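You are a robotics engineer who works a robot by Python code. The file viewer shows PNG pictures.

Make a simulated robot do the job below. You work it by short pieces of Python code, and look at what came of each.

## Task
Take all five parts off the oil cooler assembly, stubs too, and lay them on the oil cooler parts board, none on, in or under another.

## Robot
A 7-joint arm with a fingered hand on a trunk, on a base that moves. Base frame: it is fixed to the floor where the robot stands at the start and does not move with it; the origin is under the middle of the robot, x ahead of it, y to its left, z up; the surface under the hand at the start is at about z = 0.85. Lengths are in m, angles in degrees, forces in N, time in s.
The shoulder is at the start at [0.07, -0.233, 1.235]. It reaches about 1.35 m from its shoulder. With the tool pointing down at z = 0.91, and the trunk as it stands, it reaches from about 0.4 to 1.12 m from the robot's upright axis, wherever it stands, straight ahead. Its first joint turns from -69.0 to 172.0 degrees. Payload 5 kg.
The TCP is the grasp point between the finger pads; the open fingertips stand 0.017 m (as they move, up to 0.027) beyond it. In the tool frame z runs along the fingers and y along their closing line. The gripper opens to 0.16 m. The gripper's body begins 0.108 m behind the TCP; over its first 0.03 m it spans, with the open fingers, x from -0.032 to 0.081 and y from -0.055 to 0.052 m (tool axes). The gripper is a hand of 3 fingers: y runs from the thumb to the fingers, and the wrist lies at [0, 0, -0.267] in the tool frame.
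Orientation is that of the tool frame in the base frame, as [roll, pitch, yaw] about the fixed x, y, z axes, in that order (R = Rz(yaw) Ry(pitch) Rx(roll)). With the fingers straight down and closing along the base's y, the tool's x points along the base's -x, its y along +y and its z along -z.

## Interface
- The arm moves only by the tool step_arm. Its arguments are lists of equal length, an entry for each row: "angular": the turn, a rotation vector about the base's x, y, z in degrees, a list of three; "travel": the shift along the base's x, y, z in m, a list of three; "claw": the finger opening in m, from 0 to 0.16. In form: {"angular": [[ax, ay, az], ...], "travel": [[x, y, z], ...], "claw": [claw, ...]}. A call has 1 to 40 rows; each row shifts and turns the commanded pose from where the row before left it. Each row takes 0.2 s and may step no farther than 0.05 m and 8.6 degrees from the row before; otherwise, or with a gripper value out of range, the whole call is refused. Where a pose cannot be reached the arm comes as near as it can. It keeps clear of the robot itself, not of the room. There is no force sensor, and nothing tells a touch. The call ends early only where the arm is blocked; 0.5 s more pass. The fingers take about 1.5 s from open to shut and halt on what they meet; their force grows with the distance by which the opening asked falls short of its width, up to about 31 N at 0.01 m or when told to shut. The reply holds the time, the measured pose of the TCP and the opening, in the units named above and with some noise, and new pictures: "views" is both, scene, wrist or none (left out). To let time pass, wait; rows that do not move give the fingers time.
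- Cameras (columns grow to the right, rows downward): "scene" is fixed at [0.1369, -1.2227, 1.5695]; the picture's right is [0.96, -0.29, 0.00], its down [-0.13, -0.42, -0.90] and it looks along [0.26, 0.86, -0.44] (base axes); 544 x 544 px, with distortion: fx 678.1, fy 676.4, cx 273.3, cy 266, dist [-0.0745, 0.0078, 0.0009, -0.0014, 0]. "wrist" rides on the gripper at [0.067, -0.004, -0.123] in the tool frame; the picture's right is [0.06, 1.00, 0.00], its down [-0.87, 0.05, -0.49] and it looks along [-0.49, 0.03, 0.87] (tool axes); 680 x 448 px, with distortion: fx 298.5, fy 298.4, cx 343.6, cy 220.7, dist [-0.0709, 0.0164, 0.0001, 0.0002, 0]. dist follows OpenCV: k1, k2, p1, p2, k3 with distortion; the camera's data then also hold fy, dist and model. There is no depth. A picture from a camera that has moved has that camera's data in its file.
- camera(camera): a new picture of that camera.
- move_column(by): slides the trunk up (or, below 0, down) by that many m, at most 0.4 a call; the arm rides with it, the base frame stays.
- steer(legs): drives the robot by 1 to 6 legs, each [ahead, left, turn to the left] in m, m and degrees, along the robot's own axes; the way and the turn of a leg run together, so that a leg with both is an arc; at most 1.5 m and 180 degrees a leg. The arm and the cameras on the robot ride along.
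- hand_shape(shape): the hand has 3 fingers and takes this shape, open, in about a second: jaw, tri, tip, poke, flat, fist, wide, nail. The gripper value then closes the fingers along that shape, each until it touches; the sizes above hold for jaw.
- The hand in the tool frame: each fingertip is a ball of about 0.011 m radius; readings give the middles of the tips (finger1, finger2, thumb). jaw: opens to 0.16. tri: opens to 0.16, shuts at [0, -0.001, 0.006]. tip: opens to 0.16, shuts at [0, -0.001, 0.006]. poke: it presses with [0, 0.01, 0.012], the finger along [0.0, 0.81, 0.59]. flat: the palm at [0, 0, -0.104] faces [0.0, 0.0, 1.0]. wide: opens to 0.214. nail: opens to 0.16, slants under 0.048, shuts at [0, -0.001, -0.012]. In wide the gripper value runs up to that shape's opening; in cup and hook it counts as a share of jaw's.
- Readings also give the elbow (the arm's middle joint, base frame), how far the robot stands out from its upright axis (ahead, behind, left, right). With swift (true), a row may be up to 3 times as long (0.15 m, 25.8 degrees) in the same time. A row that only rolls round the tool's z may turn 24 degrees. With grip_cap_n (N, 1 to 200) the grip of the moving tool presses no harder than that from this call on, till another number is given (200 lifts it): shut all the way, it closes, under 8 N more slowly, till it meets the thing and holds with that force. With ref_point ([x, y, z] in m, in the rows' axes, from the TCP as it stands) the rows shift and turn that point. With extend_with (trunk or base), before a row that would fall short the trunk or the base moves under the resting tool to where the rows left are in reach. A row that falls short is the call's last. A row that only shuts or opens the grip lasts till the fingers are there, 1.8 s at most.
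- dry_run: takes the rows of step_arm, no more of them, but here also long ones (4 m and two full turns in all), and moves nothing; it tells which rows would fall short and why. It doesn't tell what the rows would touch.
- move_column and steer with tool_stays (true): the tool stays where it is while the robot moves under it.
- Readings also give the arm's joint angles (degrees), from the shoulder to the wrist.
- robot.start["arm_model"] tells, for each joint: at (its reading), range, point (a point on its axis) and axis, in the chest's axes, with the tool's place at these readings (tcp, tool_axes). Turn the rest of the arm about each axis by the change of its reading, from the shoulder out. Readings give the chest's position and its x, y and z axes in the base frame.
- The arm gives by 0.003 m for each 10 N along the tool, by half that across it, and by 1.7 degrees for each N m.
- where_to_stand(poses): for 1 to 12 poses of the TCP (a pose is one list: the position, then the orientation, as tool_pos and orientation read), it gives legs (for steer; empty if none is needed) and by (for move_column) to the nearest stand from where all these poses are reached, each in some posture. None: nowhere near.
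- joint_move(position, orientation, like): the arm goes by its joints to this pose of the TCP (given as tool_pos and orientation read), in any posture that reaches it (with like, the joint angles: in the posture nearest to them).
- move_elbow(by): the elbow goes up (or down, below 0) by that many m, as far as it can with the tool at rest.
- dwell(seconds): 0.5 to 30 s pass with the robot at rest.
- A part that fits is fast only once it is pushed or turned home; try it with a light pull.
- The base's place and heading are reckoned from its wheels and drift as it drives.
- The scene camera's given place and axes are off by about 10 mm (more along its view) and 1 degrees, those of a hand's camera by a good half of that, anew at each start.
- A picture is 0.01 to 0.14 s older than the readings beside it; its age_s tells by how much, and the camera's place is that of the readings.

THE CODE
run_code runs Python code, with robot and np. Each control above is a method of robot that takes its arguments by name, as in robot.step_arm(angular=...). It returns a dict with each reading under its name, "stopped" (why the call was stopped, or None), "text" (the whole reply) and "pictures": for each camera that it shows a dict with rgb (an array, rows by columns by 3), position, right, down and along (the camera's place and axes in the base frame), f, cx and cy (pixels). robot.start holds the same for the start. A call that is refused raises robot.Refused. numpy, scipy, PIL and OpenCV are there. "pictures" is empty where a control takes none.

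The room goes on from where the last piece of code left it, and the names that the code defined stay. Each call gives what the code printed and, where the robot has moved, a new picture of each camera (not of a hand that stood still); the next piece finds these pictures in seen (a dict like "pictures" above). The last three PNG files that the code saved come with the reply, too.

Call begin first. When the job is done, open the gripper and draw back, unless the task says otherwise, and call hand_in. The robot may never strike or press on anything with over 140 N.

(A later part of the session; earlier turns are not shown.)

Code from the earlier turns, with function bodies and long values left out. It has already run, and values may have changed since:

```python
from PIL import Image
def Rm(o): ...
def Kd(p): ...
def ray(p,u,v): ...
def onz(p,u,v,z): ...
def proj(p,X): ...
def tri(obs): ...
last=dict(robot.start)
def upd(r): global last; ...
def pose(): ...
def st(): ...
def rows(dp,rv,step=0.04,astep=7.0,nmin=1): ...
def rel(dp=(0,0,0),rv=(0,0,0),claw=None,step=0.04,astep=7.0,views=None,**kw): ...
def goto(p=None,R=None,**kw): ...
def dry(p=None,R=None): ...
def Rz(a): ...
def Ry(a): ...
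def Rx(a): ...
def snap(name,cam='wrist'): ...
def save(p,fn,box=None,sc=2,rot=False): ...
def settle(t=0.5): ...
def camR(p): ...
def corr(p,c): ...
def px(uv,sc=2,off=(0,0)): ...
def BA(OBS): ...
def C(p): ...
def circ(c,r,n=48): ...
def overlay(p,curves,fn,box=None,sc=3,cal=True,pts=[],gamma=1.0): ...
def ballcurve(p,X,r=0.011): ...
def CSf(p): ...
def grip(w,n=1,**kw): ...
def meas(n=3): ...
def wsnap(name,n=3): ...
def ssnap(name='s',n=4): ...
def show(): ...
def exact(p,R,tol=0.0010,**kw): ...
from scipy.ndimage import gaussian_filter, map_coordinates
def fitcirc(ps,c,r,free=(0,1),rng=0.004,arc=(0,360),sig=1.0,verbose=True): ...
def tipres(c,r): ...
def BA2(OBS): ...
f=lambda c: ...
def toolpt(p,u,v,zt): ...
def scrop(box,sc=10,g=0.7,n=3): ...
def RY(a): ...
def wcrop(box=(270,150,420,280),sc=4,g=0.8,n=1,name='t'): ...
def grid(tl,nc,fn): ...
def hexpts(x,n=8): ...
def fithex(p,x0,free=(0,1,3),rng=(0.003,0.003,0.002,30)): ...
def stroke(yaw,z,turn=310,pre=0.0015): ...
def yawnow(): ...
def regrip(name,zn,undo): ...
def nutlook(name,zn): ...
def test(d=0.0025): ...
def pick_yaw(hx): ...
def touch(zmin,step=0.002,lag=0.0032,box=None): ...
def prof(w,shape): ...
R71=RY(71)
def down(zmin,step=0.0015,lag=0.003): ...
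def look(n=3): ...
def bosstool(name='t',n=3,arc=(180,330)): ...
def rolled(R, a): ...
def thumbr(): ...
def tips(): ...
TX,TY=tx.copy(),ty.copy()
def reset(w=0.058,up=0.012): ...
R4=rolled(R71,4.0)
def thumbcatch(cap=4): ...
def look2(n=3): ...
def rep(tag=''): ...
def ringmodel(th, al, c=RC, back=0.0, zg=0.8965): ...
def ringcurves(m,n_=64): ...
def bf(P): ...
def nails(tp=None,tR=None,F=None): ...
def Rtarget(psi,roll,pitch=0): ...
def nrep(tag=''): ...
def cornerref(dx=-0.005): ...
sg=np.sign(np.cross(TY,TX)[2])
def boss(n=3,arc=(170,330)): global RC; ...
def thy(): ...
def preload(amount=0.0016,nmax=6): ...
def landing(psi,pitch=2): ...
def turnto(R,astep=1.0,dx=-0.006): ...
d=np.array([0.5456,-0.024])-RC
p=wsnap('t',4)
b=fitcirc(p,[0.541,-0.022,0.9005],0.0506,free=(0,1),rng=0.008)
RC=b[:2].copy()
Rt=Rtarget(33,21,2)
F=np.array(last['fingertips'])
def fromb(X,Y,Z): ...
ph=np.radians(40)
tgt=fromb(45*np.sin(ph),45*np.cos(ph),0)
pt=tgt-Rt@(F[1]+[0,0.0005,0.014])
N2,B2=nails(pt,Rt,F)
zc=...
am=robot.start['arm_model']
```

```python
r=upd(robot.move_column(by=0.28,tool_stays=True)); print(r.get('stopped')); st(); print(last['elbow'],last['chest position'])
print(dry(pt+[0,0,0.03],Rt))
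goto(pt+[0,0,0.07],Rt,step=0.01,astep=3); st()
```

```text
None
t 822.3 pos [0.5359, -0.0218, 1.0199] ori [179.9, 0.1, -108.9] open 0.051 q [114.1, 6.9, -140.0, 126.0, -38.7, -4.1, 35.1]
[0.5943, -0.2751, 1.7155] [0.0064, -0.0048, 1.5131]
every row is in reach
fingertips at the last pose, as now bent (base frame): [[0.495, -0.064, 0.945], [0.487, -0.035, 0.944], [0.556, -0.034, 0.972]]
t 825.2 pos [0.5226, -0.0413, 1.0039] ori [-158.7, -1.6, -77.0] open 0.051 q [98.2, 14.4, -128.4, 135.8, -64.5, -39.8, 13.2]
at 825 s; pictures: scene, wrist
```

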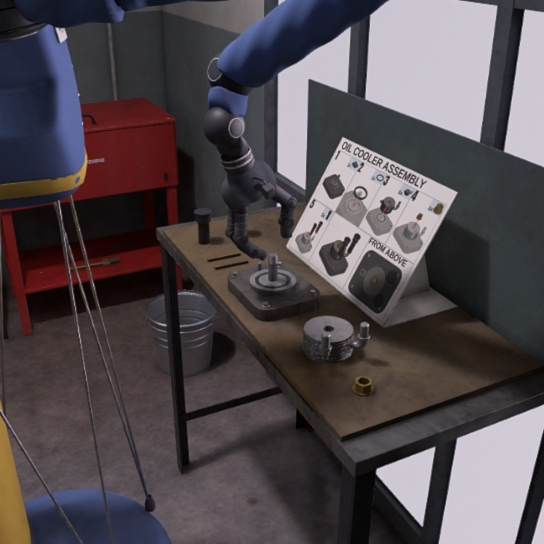

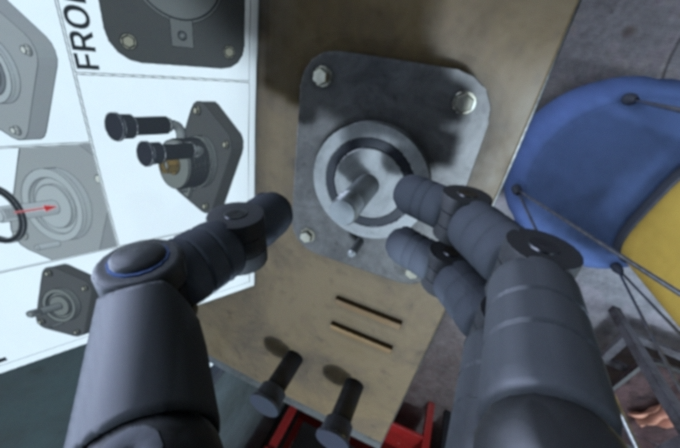

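```python
exact(pt+[0,0,0.012],Rt,step=0.006,tol=0.0012)
p=wsnap('t',4)
b=fitcirc(p,[*RC,0.9005],0.0385,free=(0,1,2),rng=0.003); b1=fitcirc(p,[*RC,0.9005],0.0385,free=(0,1),rng=0.003)
overlay(p,[circ(b1[:3],0.0506),circ(b1[:3],0.039),circ(b1[:3],0.0307)],'b.png',box=(240,110,440,300),sc=5,gamma=0.7)
RC=b1[:2].copy()
tgt=fromb(45*np.sin(ph),45*np.cos(ph),0); pt=tgt-Rt@(F[1]+[0,0.0005,0.014])
exact(pt+[0,0,0.005],Rt,step=0.003,tol=0.0012)
zc=meas(2)[0][2]
for i in range(12):
    rel([0,0,-0.001],step=0.0005); zc-=0.001
    N,B=nails(); print(i,'cmd',round(zc,4),last['tool_pos'],last['orientation'],'f2 nail',bf(N)[1],'f1z',bf(N)[0,2],last['fingertips'][:2])
    if last['tool_pos'][2]-zc>0.0045: break
Image.fromarray(look2(3)).save('a.png')
```

```text
t 829.1 pos [0.5222, -0.0426, 0.9446] ori [-158.9, -2.0, -76.5] open 0.051 q [90.6, 16.8, -127.5, 131.8, -65.3, -44.4, 7.6]
circle [ 0.534  -0.02    0.902   0.0385] 0.469
circle [ 0.5343 -0.0193  0.9005  0.0385] 0.458
t 831.5 pos [0.5208, -0.0429, 0.9373] ori [-158.9, -1.9, -77.0] open 0.051 q [89.8, 16.9, -127.7, 131.1, -65.0, -44.9, 7.4]
0 cmd 0.9364 [0.5201, -0.0446, 0.9351] [-158.9, -1.9, -77.0] f2 nail [30.9 35.2  2.6] f1z 3.6 [[0.0143, 0.0348, 0.0061], [-0.015, 0.0358, 0.0058]]
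1 cmd 0.9354 [0.5206, -0.0445, 0.935] [-158.9, -1.9, -77.0] f2 nail [30.7 34.8  2.5] f1z 3.5 [[0.0143, 0.0348, 0.0061], [-0.015, 0.0358, 0.0058]]
2 cmd 0.9344 [0.5221, -0.0432, 0.9345] [-158.9, -1.9, -77.0] f2 nail [28.9 33.8  2. ] f1z 3.0 [[0.0143, 0.0348, 0.0061], [-0.015, 0.0358, 0.0058]]
3 cmd 0.9334 [0.522, -0.0432, 0.9344] [-158.9, -1.9, -77.0] f2 nail [29.  33.9  1.9] f1z 2.9 [[0.0143, 0.0348, 0.0061], [-0.015, 0.0358, 0.0058]]
4 cmd 0.9324 [0.5213, -0.0439, 0.9325] [-158.9, -1.9, -77.0] f2 nail [29.9 34.3 -0. ] f1z 1.0 [[0.0143, 0.0348, 0.0061], [-0.015, 0.0358, 0.0058]]
5 cmd 0.9314 [0.5207, -0.0428, 0.9306] [-159.3, -1.7, -76.8] f2 nail [28.3 33.8 -1.4] f1z -0.7 [[0.0143, 0.0348, 0.0061], [-0.0148, 0.034, 0.0062]]
6 cmd 0.9304 [0.5203, -0.0432, 0.9302] [-159.2, -1.5, -76.9] f2 nail [28.7 34.1 -1.8] f1z -1.2 [[0.0143, 0.0348, 0.0061], [-0.0148, 0.034, 0.0062]]
7 cmd 0.9294 [0.5209, -0.0435, 0.931] [-159.3, -1.4, -76.9] f2 nail [28.7 33.5 -0.9] f1z -0.4 [[0.0143, 0.0348, 0.0061], [-0.0148, 0.034, 0.0062]]
8 cmd 0.9284 [0.5202, -0.0442, 0.9308] [-159.3, -1.4, -76.9] f2 nail [29.6 33.9 -1.1] f1z -0.6 [[0.0143, 0.0348, 0.0061], [-0.0148, 0.034, 0.0062]]
9 cmd 0.9274 [0.5198, -0.0441, 0.9312] [-159.4, -1.4, -76.9] f2 nail [29.7 34.4 -0.7] f1z -0.2 [[0.0143, 0.0348, 0.0061], [-0.0148, 0.034, 0.0062]]
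10 cmd 0.9264 [0.52, -0.0437, 0.9304] [-159.5, -1.4, -76.9] f2 nail [29.3 34.4 -1.5] f1z -0.9 [[0.0143, 0.0348, 0.0061], [-0.0148, 0.034, 0.0062]]
11 cmd 0.9254 [0.52, -0.0437, 0.9303] [-159.7, -1.3, -76.8] f2 nail [29.3 34.5 -1.4] f1z -1.0 [[0.0143, 0.0348, 0.0061], [-0.0148, 0.034, 0.0062]]
at 842 s; pictures: scene, wrist, b.png, a.png
```

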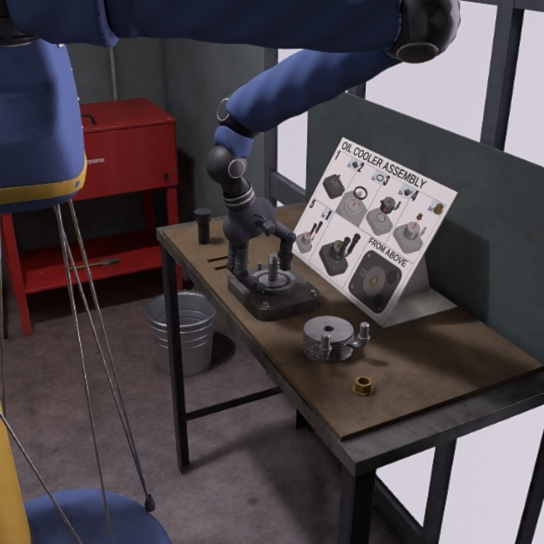

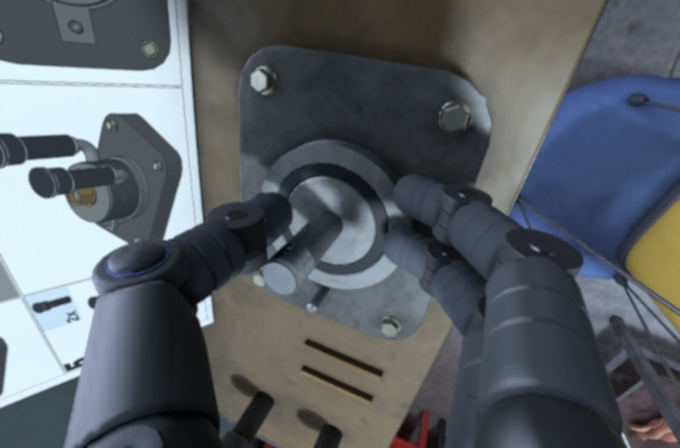

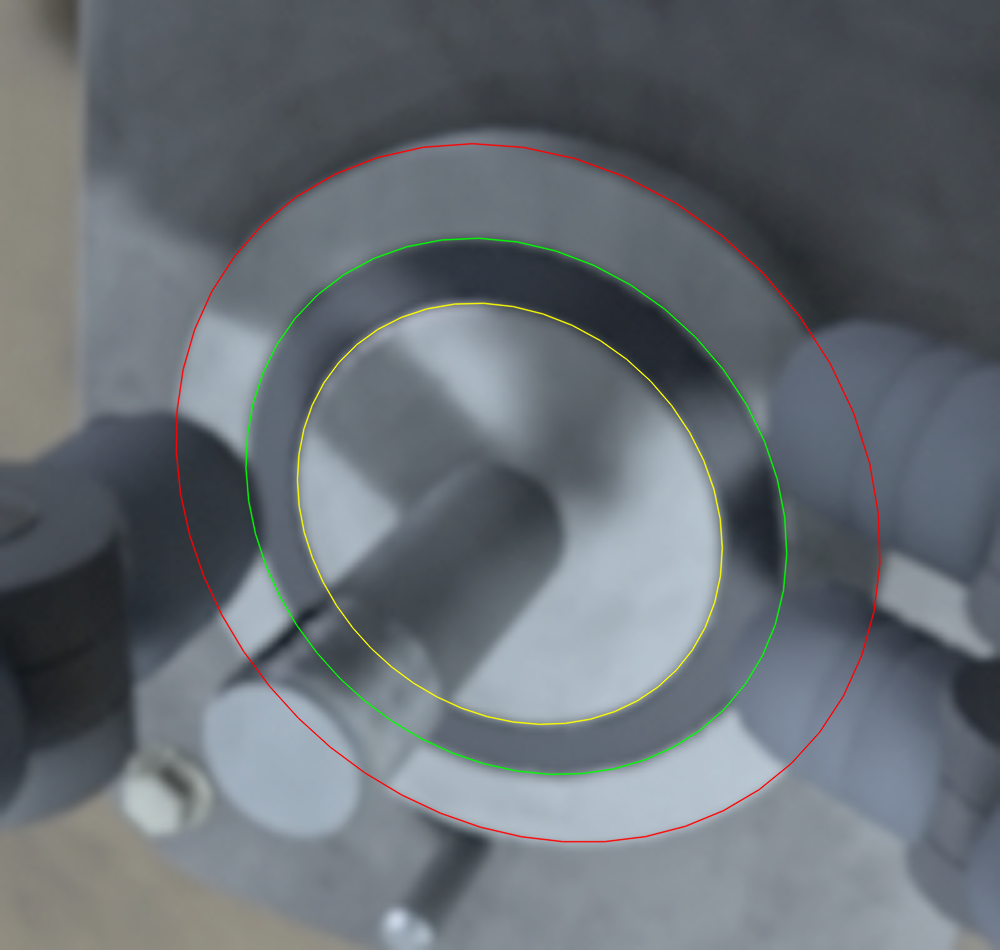

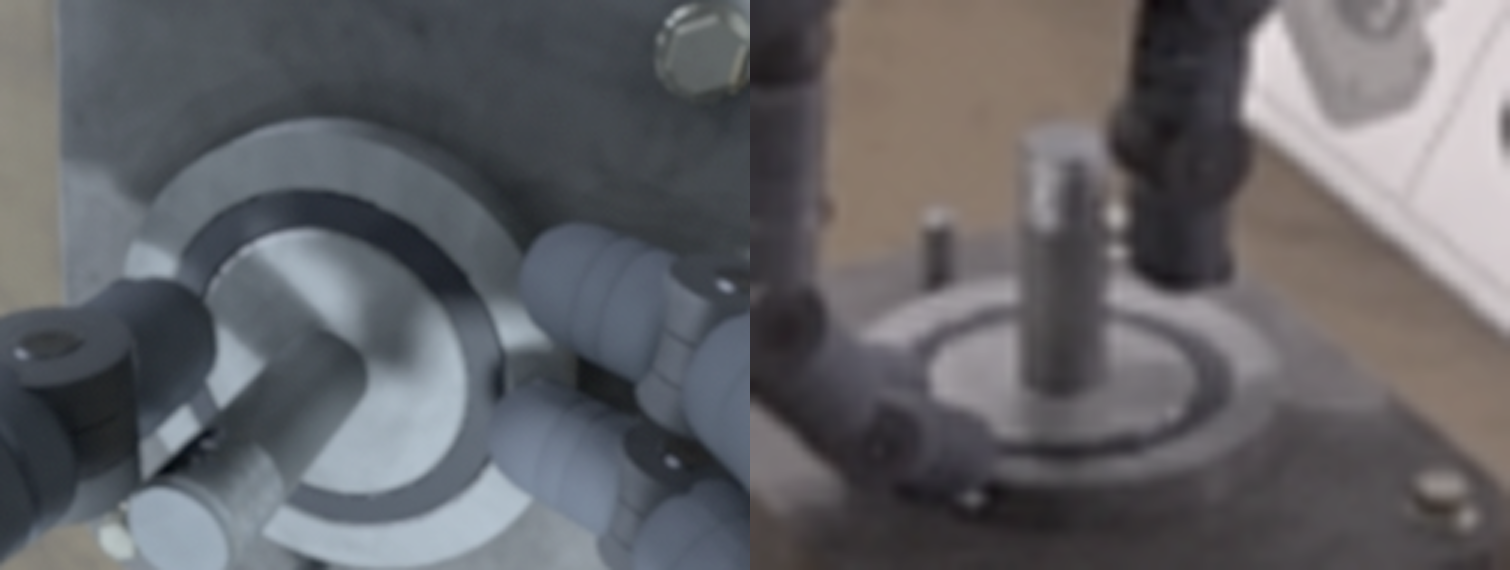

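```python
rel([0,0,0.02],step=0.004); grip(0.058)
goto(np.r_[RC,0.95]+0.001*TY,R4,step=0.004,astep=2.5); settle(); st()
p=wsnap('t',4); b1=fitcirc(p,[*RC,0.9005],0.0385,free=(0,1),rng=0.003); b=fitcirc(p,[*RC,0.9005],0.0506,free=(0,1),rng=0.003,arc=(180,330))
RC=(b1[:2]+b[:2])/2
thumbcatch()
t1=look2(2)
grip(0.0,grip_cap_n=4); settle(3.0); rep('braced')
t2=look2(2)
Image.fromarray(np.vstack([t1,t2])).save('a.png')
```

```text
t 848.1 pos [0.5341, -0.021, 0.9524] ori [176.2, 0.2, -108.6] open 0.0581 q [89.1, 21.6, -118.0, 118.9, -63.6, -10.8, 22.8]
circle [ 0.534  -0.0206  0.9005  0.0385] 0.571
circle [ 0.5342 -0.02    0.9005  0.0506] 0.536
t 851.3 pos [0.5336, -0.02, 0.9277] ori [175.9, -0.2, -109.3] open 0.0581 q [87.1, 21.1, -118.6, 117.0, -62.9, -11.9, 22.0]
boss [ 0.534  -0.0189  0.9005] in tool [-0.0013 -0.0019  0.0271]
above open 0.0581 [0.5336, -0.02, 0.9277] [175.9, -0.2, -109.3] tips [[13.7, 40.5, 24.6], [-15.6, 39.7, 24.3], [0.1, -40.2, 19.3]] tool y [0.0395, 0.0389, -0.0413]
pressed open 0.0561 [0.5339, -0.0213, 0.9224] [177.5, 0.0, -109.2] tips [[14.9, 39.6, 18.1], [-14.4, 38.9, 18.0], [1.3, -39.1, 16.1]] tool y [0.0395, 0.0389, -0.0392]
0.054 open 0.0544 [0.5348, -0.0212, 0.9208] [177.5, 0.0, -109.3] tips [[15.4, 36.0, 16.6], [-14.5, 36.8, 17.0], [1.2, -39.2, 14.2]] tool y [0.0367, 0.0376, -0.0385]
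0.05 open 0.0487 [0.5338, -0.0205, 0.9204] [176.9, 0.0, -109.3] tips [[15.0, 35.2, 16.6], [-14.5, 34.8, 16.5], [-0.1, -34.6, 14.9]] tool y [0.0347, 0.0344, -0.0351]
0.046 open 0.0457 [0.5334, -0.0211, 0.9202] [176.9, 0.0, -109.4] tips [[15.8, 34.6, 15.6], [-13.8, 34.5, 15.8], [1.5, -33.1, 13.7]] tool y [0.0338, 0.0339, -0.0338]
braced open 0.0241 [0.5337, -0.0208, 0.9189] [176.9, -0.1, -109.2] tips [[15.8, 12.6, 13.9], [-14.8, 12.8, 13.1], [0.7, -33.4, 13.6]] tool y [0.012, 0.0123, -0.0338]
at 862 s; pictures: scene, wrist, a.png
```

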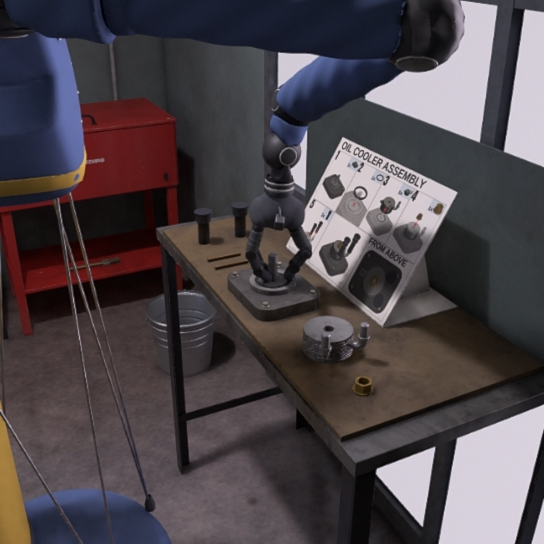

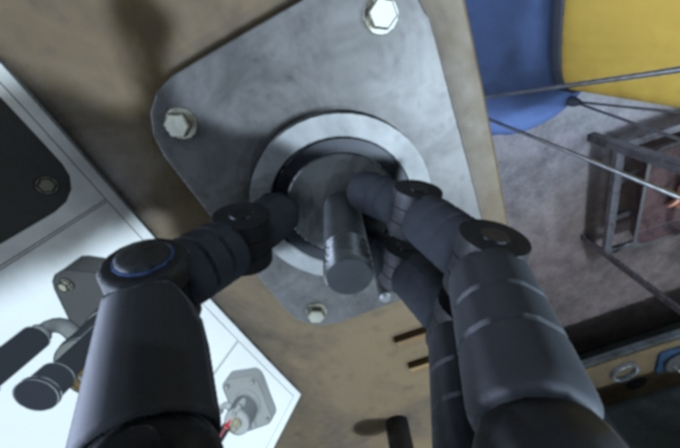

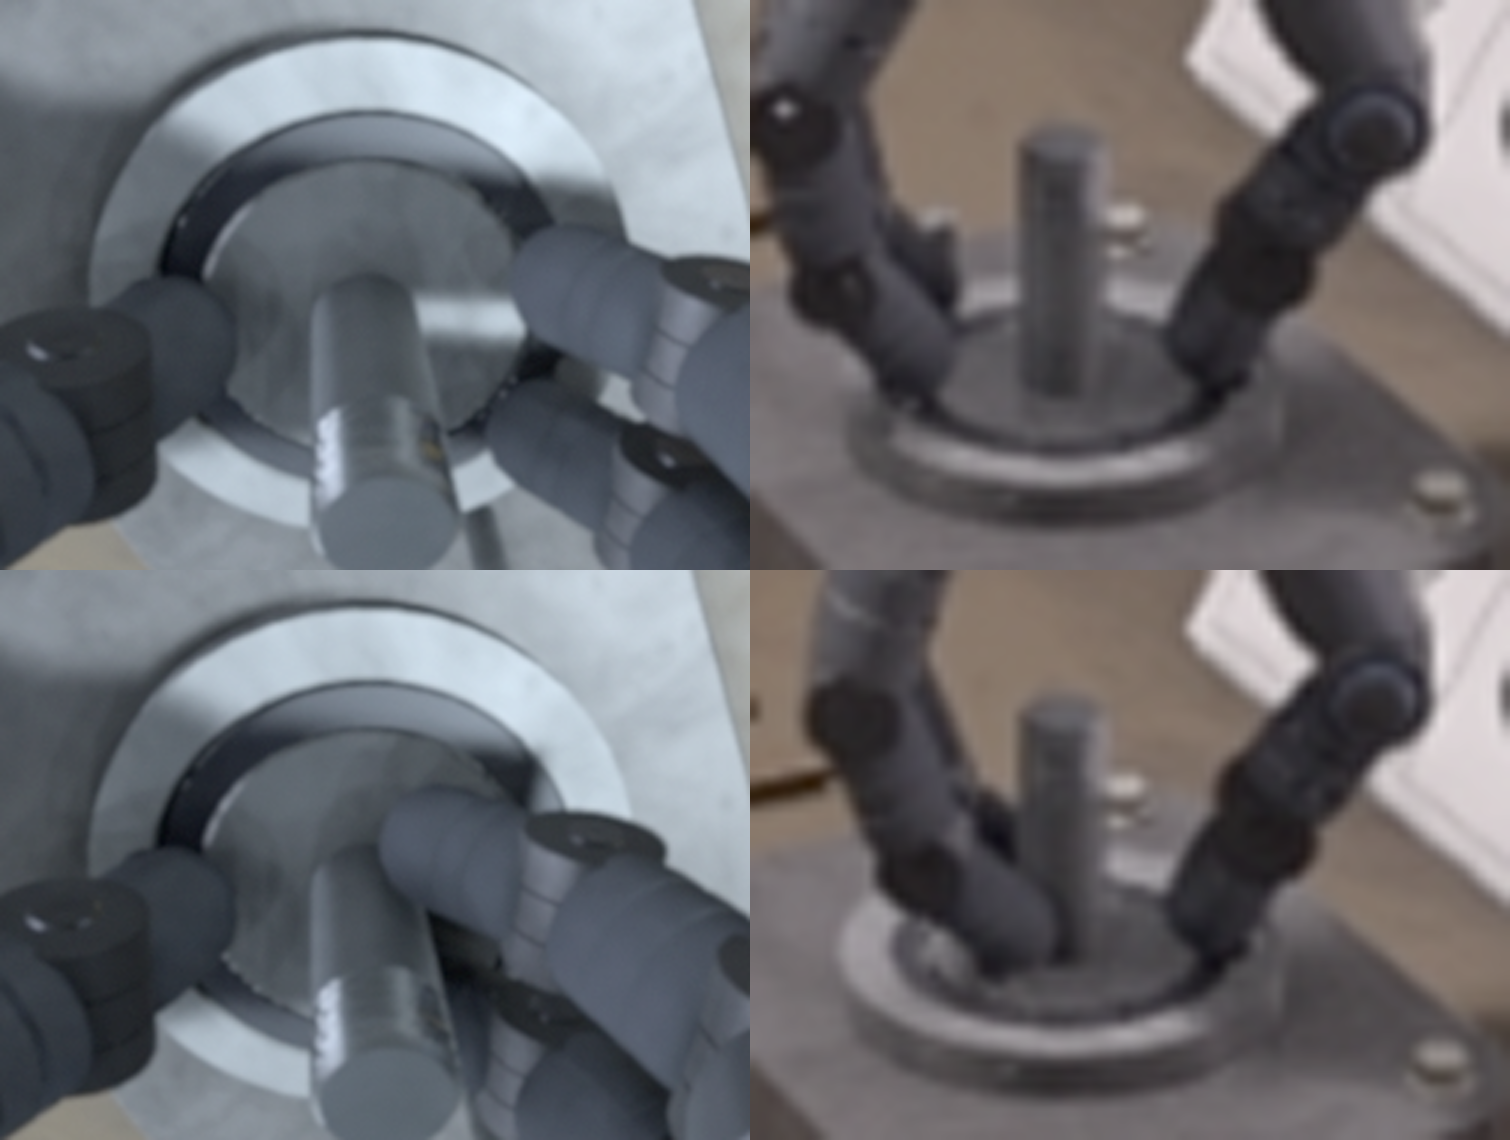

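```python
for dz,dy in ((0.003,0),(0.003,0),(0.003,0),(0.003,0.0005),(0.003,0.0007),(0.003,0.001)):
    rel(np.array([0,0,dz])+dy*TY,step=0.0008); nrep('lift')
Image.fromarray(look2(2)).save('a.png')
```

```text
lift open 0.0241 [0.5337, -0.0203, 0.9196] [176.6, 0.0, -109.3] nails [[15.2, 14.1, 0.2], [-15.4, 14.3, -0.5], [0.3, -36.9, -0.1]] tool y [0.012, 0.0123, -0.0338] stopped None
lift open 0.0234 [0.5327, -0.0207, 0.9207] [176.3, -0.1, -109.2] nails [[15.3, 13.6, 0.7], [-14.4, 13.5, 1.9], [1.5, -35.5, -1.4]] tool y [0.0106, 0.0107, -0.0335] stopped None
lift open 0.0227 [0.5328, -0.0206, 0.9253] [176.1, -0.1, -109.1] nails [[15.9, 12.9, 5.3], [-14.5, 13.6, 6.6], [0.7, -38.0, 3.7]] tool y [0.0099, 0.0107, -0.036] stopped None
lift open 0.0225 [0.5323, -0.0193, 0.926] [176.1, -0.2, -109.1] nails [[14.9, 13.8, 6.0], [-15.5, 14.5, 7.3], [-0.3, -37.1, 4.4]] tool y [0.0099, 0.0107, -0.036] stopped None
lift open 0.0226 [0.5319, -0.0193, 0.9317] [176.1, -0.2, -109.1] nails [[15.0, 14.2, 11.7], [-14.2, 14.2, 11.7], [-0.2, -36.8, 10.1]] tool y [0.0099, 0.01, -0.036] stopped None
lift open 0.0225 [0.5317, -0.0201, 0.9332] [176.1, -0.2, -109.1] nails [[15.8, 14.1, 13.2], [-13.4, 14.2, 13.2], [0.6, -36.8, 11.6]] tool y [0.0099, 0.01, -0.036] stopped None
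at 868 s; pictures: scene, wrist, a.png
```

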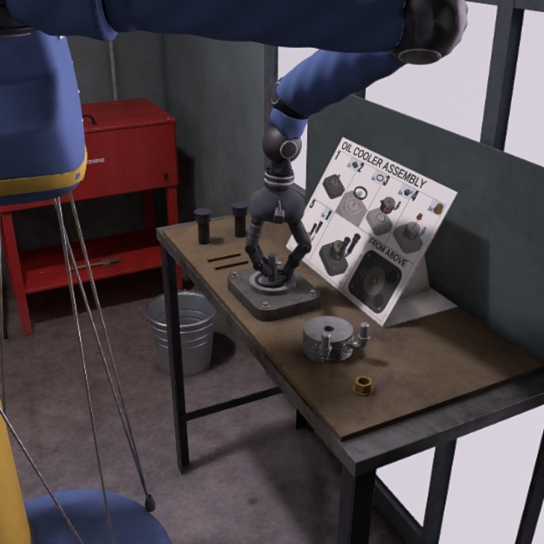

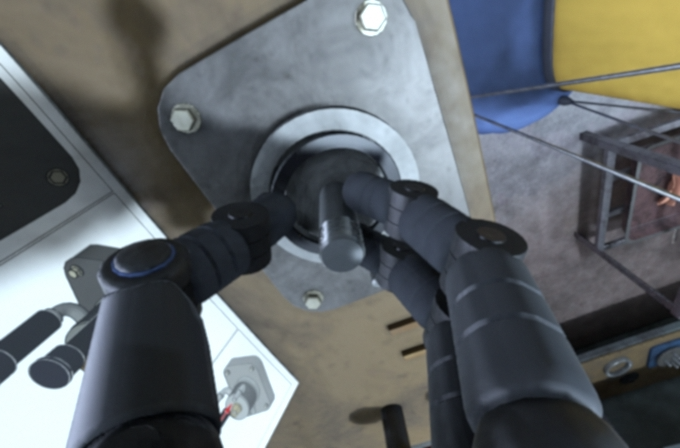

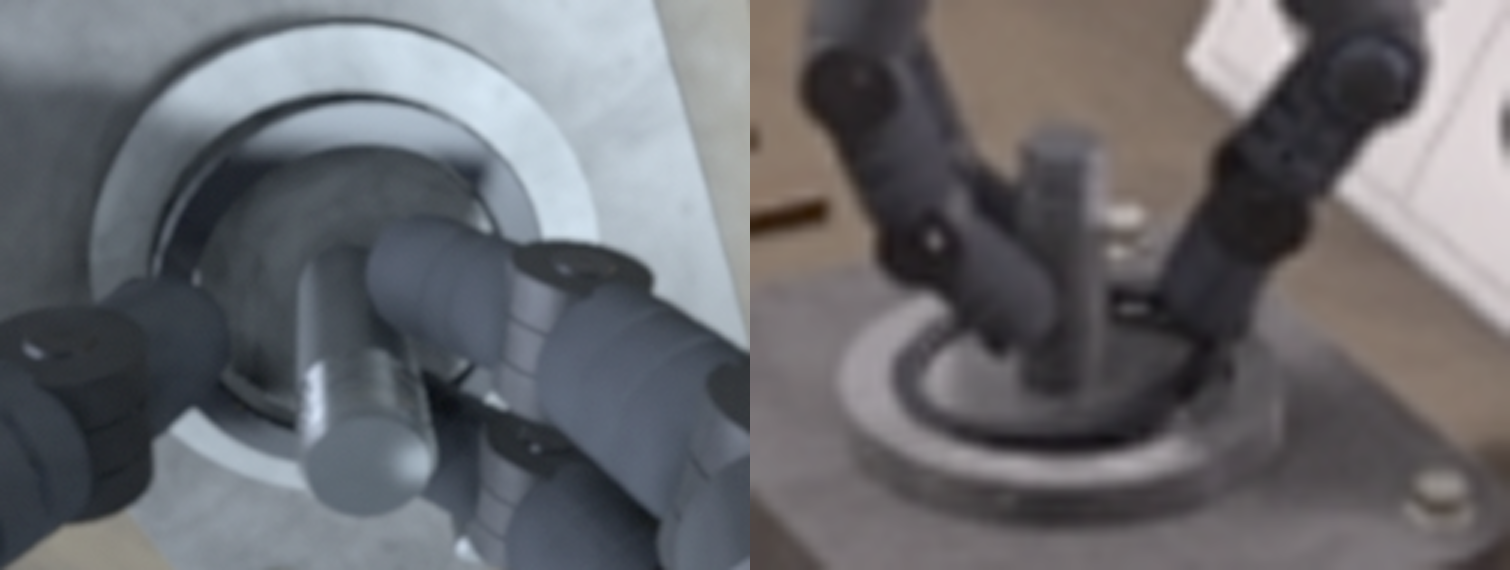

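```python
for dz,dy in ((0.003,0.0008),(0.003,0.001),(0.003,0.0012),(0.003,0.0013),(0.003,0.0015),(0.003,0.0016)):
    rel(np.array([0,0,dz])+dy*TY,step=0.0008); nrep('lift')
settle(); nrep()
boss(3,arc=(180,330))
Image.fromarray(look2(2)).save('a.png')
```

```text
lift open 0.0226 [0.5298, -0.0195, 0.9363] [176.2, -0.1, -109.2] nails [[15.8, 16.1, 16.3], [-14.4, 14.9, 16.8], [1.1, -34.7, 14.8]] tool y [0.0099, 0.0089, -0.0358] stopped None
lift open 0.023 [0.5291, -0.0193, 0.9414] [176.2, 0.0, -109.2] nails [[15.1, 16.3, 21.8], [-14.4, 15.7, 22.0], [1.1, -33.9, 19.9]] tool y [0.0094, 0.0089, -0.0358] stopped None
lift open 0.0231 [0.5285, -0.0179, 0.9431] [176.2, 0.0, -109.2] nails [[14.0, 17.3, 23.5], [-15.8, 15.2, 24.3], [-0.0, -32.9, 21.6]] tool y [0.0094, 0.0074, -0.0358] stopped None
lift open 0.0226 [0.5284, -0.0184, 0.9458] [176.2, 0.0, -109.2] nails [[14.5, 17.2, 26.2], [-15.3, 15.1, 27.0], [0.5, -33.0, 24.3]] tool y [0.0094, 0.0074, -0.0358] stopped None
lift open 0.0226 [0.5281, -0.0165, 0.9481] [176.3, 0.0, -109.2] nails [[12.8, 18.1, 28.5], [-17.0, 16.0, 29.2], [-1.4, -31.6, 26.4]] tool y [0.0094, 0.0074, -0.0353] stopped None
lift open 0.0234 [0.5243, -0.017, 0.9518] [176.5, 0.0, -109.3] nails [[14.5, 21.5, 32.1], [-15.3, 19.3, 32.9], [0.4, -29.2, 30.6]] tool y [0.0094, 0.0074, -0.0362] stopped None
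 open 0.0234 [0.5243, -0.0169, 0.9518] [176.5, 0.0, -109.3] nails [[14.4, 21.5, 32.1], [-15.4, 19.3, 32.9], [0.3, -29.1, 30.6]] tool y [0.0094, 0.0074, -0.0362] stopped None
boss [ 0.5332 -0.0185]
at 878 s; pictures: scene, wrist, a.png
```

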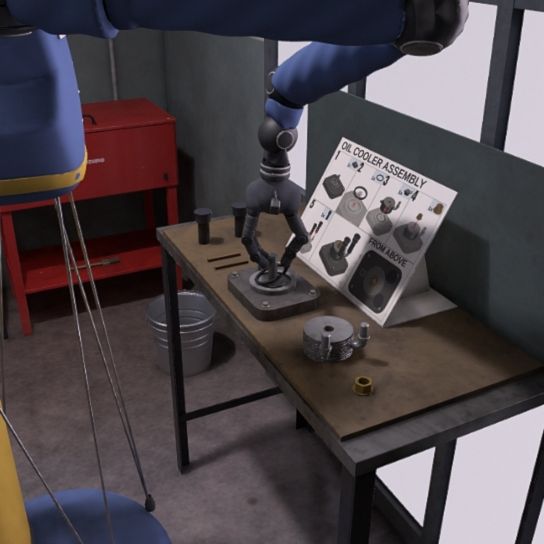

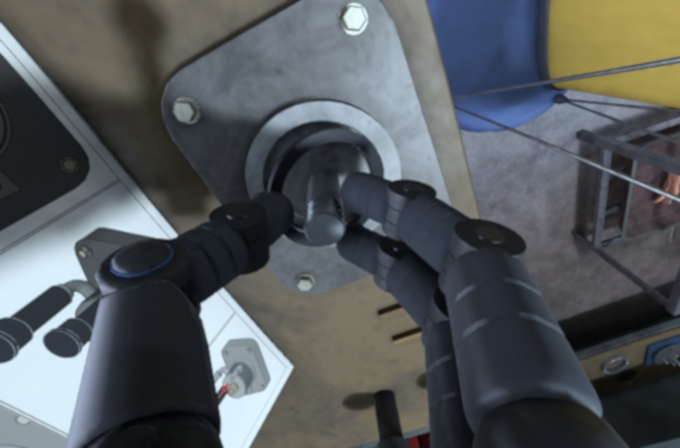

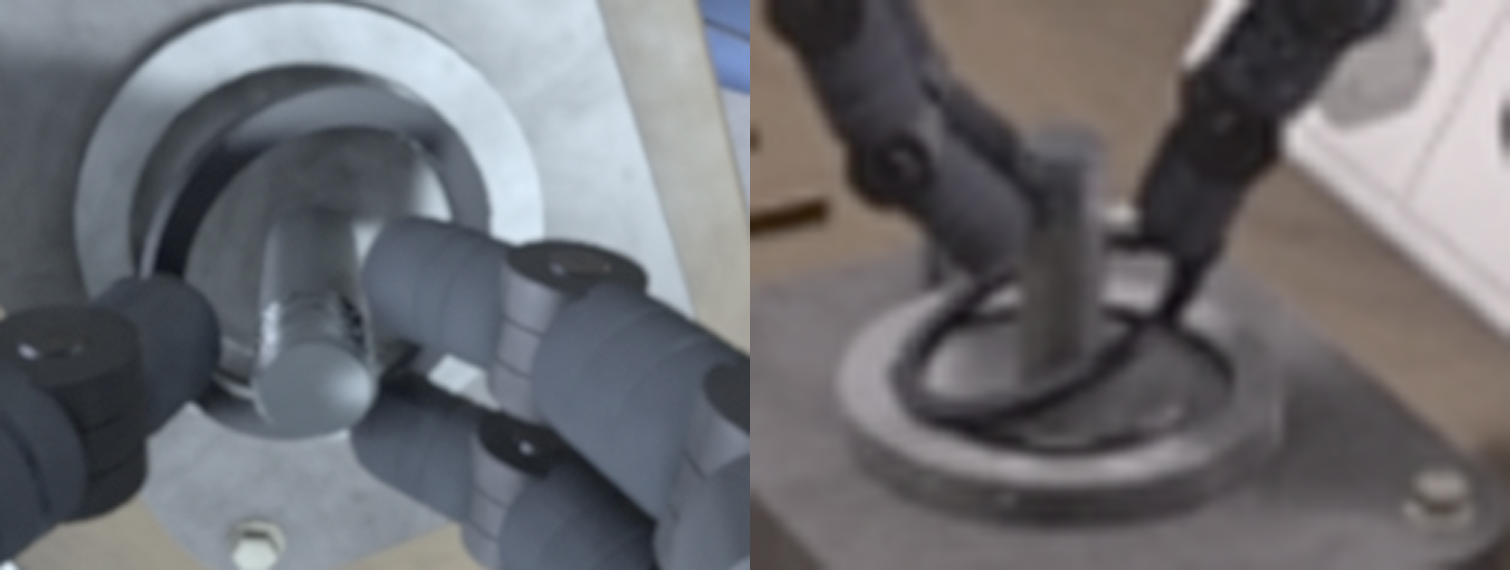

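```python
RC0=RC.copy()
for i in range(3):
    rel(0.0008*TY,step=0.0003); settle(1.0); nrep('push')
    if thy()<-0.0378: break
boss(3,arc=(180,330))
```

```text
push open 0.0234 [0.5241, -0.0177, 0.9543] [176.3, 0.0, -109.2] nails [[16.7, 20.1, 34.7], [-13.1, 17.9, 35.4], [2.4, -30.6, 33.0]] tool y [0.0094, 0.0074, -0.0362] stopped None
push open 0.0234 [0.5245, -0.0168, 0.9542] [176.4, 0.0, -109.2] nails [[15.7, 20.0, 34.6], [-14.1, 17.8, 35.3], [1.5, -30.7, 33.0]] tool y [0.0094, 0.0074, -0.0362] stopped None
push open 0.0242 [0.524, -0.0157, 0.9534] [176.6, 0.0, -109.1] nails [[14.8, 20.7, 33.7], [-15.0, 18.6, 34.5], [0.6, -30.7, 31.7]] tool y [0.0094, 0.0074, -0.037] stopped None
boss [ 0.5331 -0.019 ]
at 886 s; pictures: scene, wrist
```

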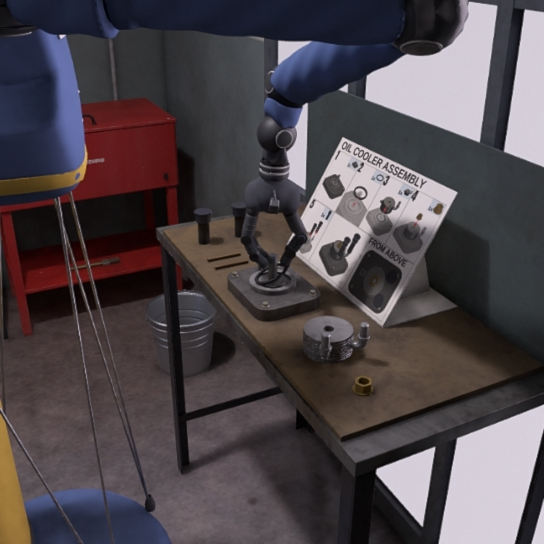

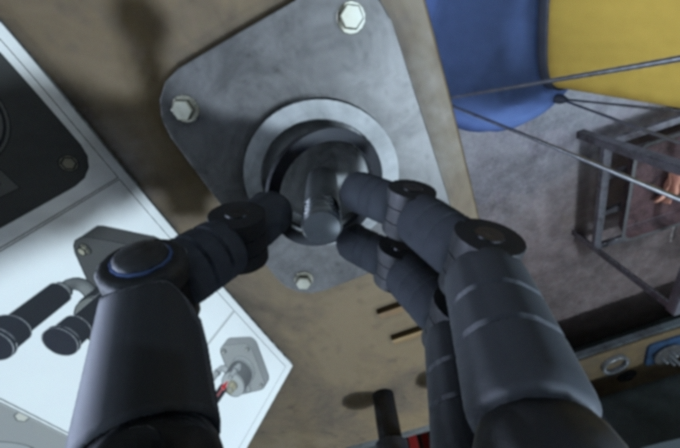

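```python
rel(0.0006*TY+[0,0,-0.0006],step=0.0003); settle(1.0); nrep('push')
w=0.0464+2*(-thy()-0.0334-0.0024); print('w',w)
grip(round(w,4)); settle(1.0); nrep('opened'); boss(3,arc=(180,330))
Image.fromarray(look2(2)).save('a.png')
```

```text
push open 0.0244 [0.5239, -0.0155, 0.9525] [176.6, 0.0, -109.1] nails [[14.2, 21.0, 32.8], [-15.6, 18.9, 33.6], [-0.4, -31.3, 31.3]] tool y [0.0094, 0.0074, -0.0378] stopped None
w 0.0504
opened open 0.0501 [0.5217, -0.0154, 0.9525] [176.5, 0.0, -109.2] nails [[14.8, 49.3, 34.5], [-14.7, 49.5, 33.6], [0.6, -29.6, 30.7]] tool y [0.0356, 0.0359, -0.0383] stopped None
boss [ 0.5347 -0.0196]
at 892 s; pictures: scene, wrist, a.png
```

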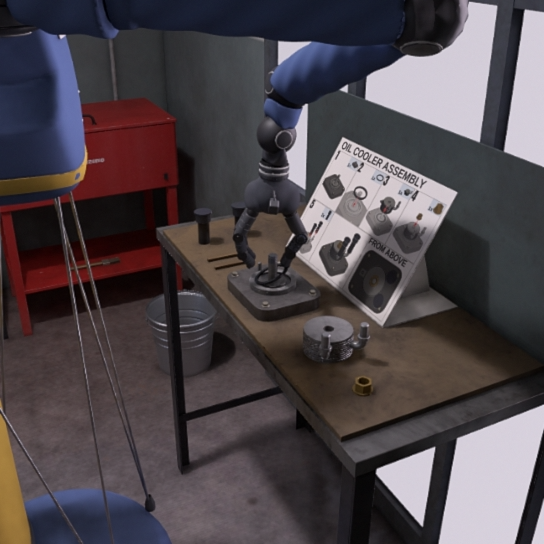

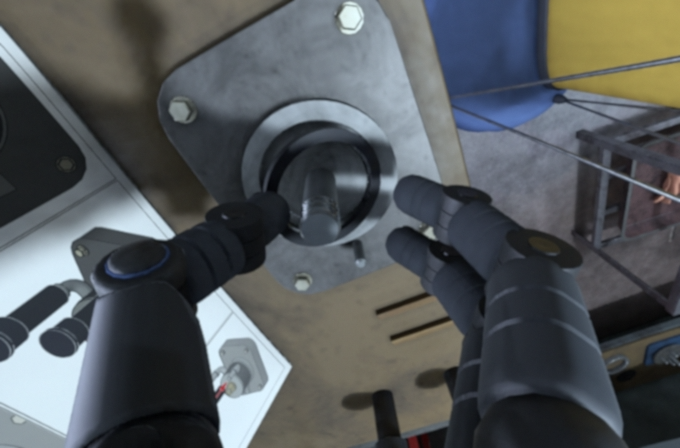

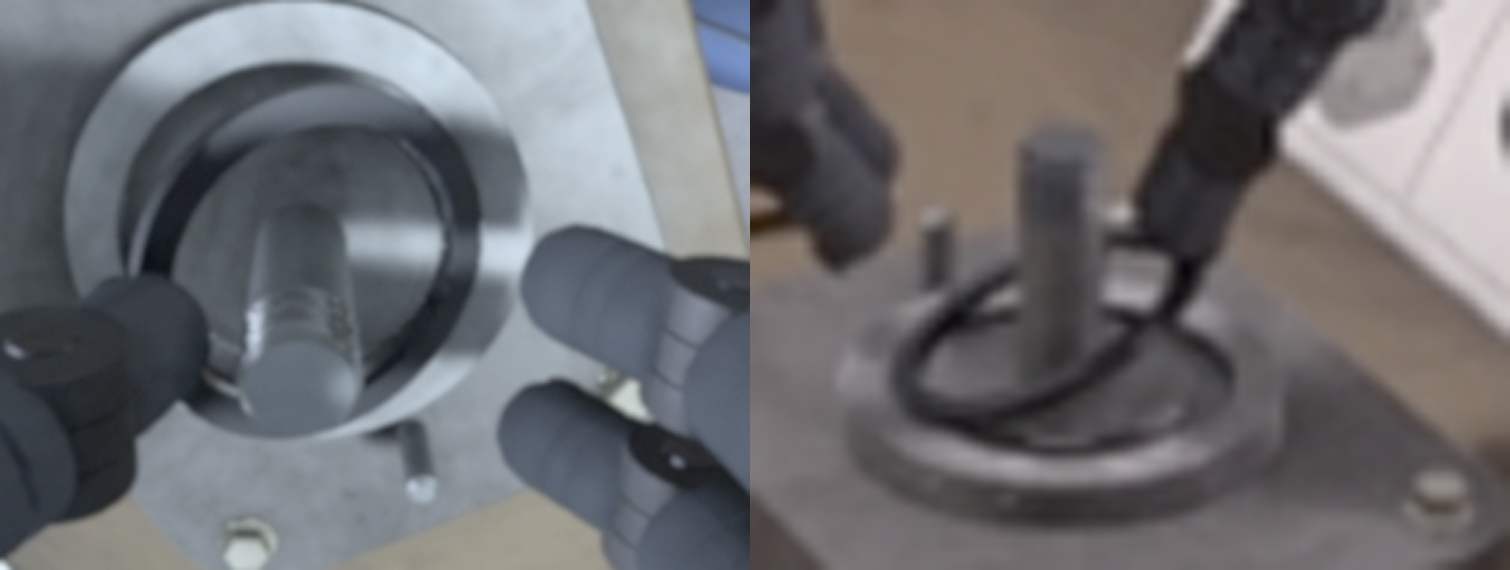

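```python
RC=np.array([0.5338,-0.0193])
for psi in (26,28,30,32): landing(psi)
def keep(lo=-0.0388,hi=-0.0366):
    for i in range(3):
        if thy()<lo: rel(-0.0007*TY,step=0.0004); nrep('   ease')
        elif thy()>hi: rel(0.0007*TY,step=0.0004); nrep('   push')
        else: break
for i in range(5):
    rel(rv=[0,0,sg*6],astep=1.0,ref_point=cornerref(-0.005)); nrep('yaw'); keep()
boss(3); print(last['joint angles'])
landing(30)
Image.fromarray(look2(2)).save('a.png')
```

```text
26 roll 21.25 p [ 0.5171 -0.0344  0.9333] corner [[ -5.4 -28.9  30.7]] r [45.2 45.1 50. ] phi [16. 33. 52.] thumb-pipe 23.4
28 roll 21.25 p [ 0.5175 -0.036   0.9333] corner [[ -5.4 -28.9  30.7]] r [45.4 45.5 50.6] phi [19. 36. 55.] thumb-pipe 23.7
30 roll 21.25 p [ 0.518  -0.0376  0.9333] corner [[ -5.4 -28.9  30.7]] r [45.5 45.9 51.4] phi [23. 39. 57.] thumb-pipe 24.0
32 roll 21.25 p [ 0.5185 -0.0391  0.9333] corner [[ -5.4 -28.9  30.7]] r [45.8 46.4 52.2] phi [26. 42. 60.] thumb-pipe 24.3
yaw open 0.0501 [0.5215, -0.0201, 0.9548] [176.7, 0.2, -103.3] nails [[22.9, 46.9, 36.7], [-6.4, 50.2, 35.8], [0.7, -30.1, 33.2]] tool y [0.0356, 0.0359, -0.0383] stopped None
yaw open 0.0509 [0.5206, -0.0264, 0.9511] [176.7, 0.0, -97.5] nails [[32.7, 43.7, 33.0], [3.9, 49.9, 32.0], [2.9, -30.7, 29.5]] tool y [0.0356, 0.0359, -0.0383] stopped None
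yaw open 0.0482 [0.5236, -0.0292, 0.9525] [176.7, 0.2, -91.5] nails [[37.7, 37.5, 34.4], [9.7, 46.7, 33.5], [0.2, -31.8, 30.4]] tool y [0.0356, 0.0359, -0.0369] stopped None
yaw open 0.0497 [0.5235, -0.0351, 0.9528] [176.5, 0.3, -85.3] nails [[46.5, 32.9, 34.8], [19.7, 45.0, 33.9], [1.8, -32.0, 30.5]] tool y [0.0356, 0.0359, -0.0369] stopped None
yaw open 0.0497 [0.5245, -0.0372, 0.9529] [176.6, 0.1, -79.7] nails [[50.9, 28.3, 34.9], [25.3, 43.0, 33.9], [-0.0, -31.9, 30.7]] tool y [0.0356, 0.0359, -0.0369] stopped None
boss [ 0.5348 -0.0184]
[92.2, 20.5, -121.1, 121.0, -62.8, -10.1, -3.6]
30 roll 22.0 p [ 0.5191 -0.038   0.9338] corner [[ -4.1 -28.3  30.7]] r [45.  45.8 51.7] phi [24. 41. 59.] thumb-pipe 23.6
at 900 s; pictures: scene, wrist, a.png
```

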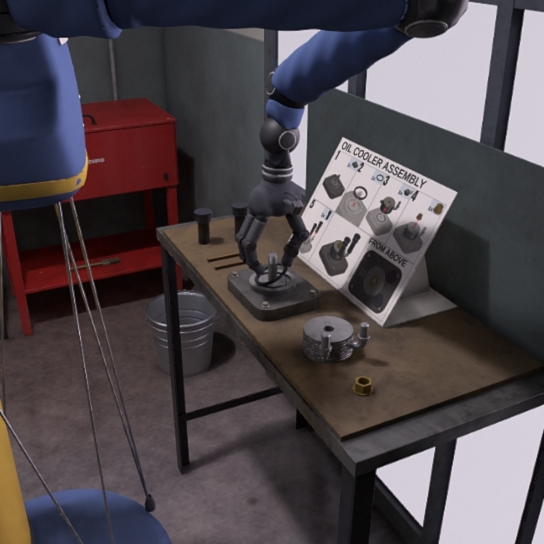

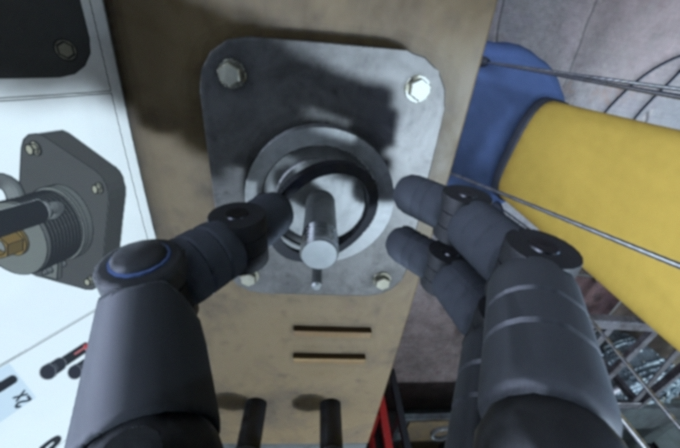

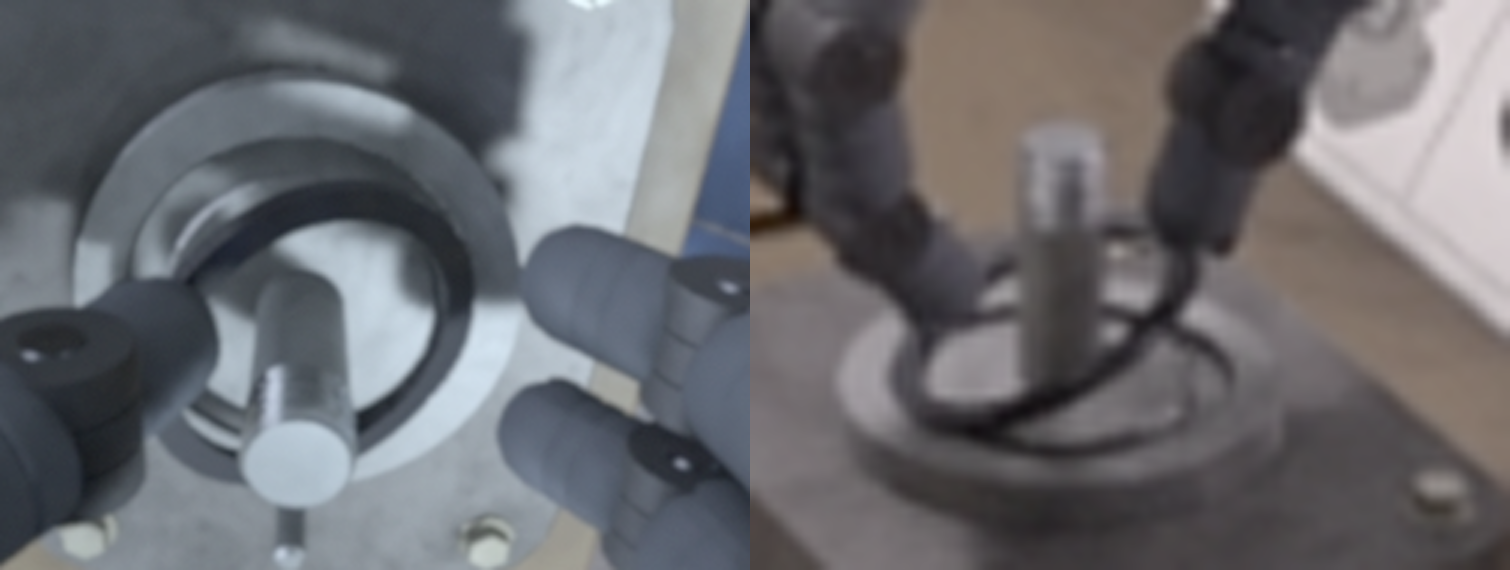

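```python
def fitring(p,th0=25,al0=0,mask=None,c=None):
    im=np.log(p['rgb'].astype(float)+15); q=C(p)
    g=[(gaussian_filter(im[...,k],1.0,order=(0,1)),gaussian_filter(im[...,k],1.0,order=(1,0))) for k in range(3)]
    def sc(x):
        tot=0
        for cv in ringcurves(ringmodel(x[0],x[1],RC if c is None else c),120)[:2]:
            uv=proj(q,cv); t=np.diff(uv,axis=0); t/=np.linalg.norm(t,axis=1)[:,None]; uv=uv[:-1]; m=0
            for gx,gy in g: m=m+(map_coordinates(gx,[uv[:,1],uv[:,0]],order=1)*t[:,1]-map_coordinates(gy,[uv[:,1],uv[:,0]],order=1)*t[:,0])**2
            tot+=np.mean(m**0.25)
        return tot
    G=[(sc((a,b_)),a,b_) for a in np.arange(th0-6,th0+6.1,1) for b_ in np.arange(al0-16,al0+16.1,2)]
    G.sort(reverse=True); print(G[:4]); return G[0][1:]
p=wsnap('t',5); b=fitcirc(p,[*RC,0.9005],0.0506,free=(0,1),rng=0.003,arc=(200,360)); RC=b[:2].copy()
th,al=fitring(p)
overlay(p,ringcurves(ringmodel(th,al,b))+[circ(b[:3],0.0506),circ(b[:3],0.039)],'a.png',box=(235,110,425,290),sc=6,gamma=0.6)
for psi in (30,33,36): landing(psi)
```

```text
circle [ 0.5351 -0.0185  0.9005  0.0506] 0.492
[(np.float64(0.7454438583308483), np.float64(25.0), np.float64(8.0)), (np.float64(0.74539183369431), np.float64(25.0), np.float64(6.0)), (np.float64(0.7437733347164203), np.float64(27.0), np.float64(12.0)), (np.float64(0.7437090336106666), np.float64(27.0), np.float64(10.0))]
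30 roll 22.0 p [ 0.5191 -0.038   0.9338] corner [[ -4.1 -28.1  30.7]] r [45.3 46.1 52. ] phi [24. 41. 59.] thumb-pipe 23.4
33 roll 22.0 p [ 0.5199 -0.0403  0.9338] corner [[ -4.1 -28.1  30.7]] r [45.7 46.9 53.1] phi [29. 45. 63.] thumb-pipe 24.0
36 roll 22.0 p [ 0.5208 -0.0425  0.9338] corner [[ -4.1 -28.1  30.7]] r [46.4 47.9 54.4] phi [34. 49. 67.] thumb-pipe 24.5
at 900 s; pictures: a.png
```

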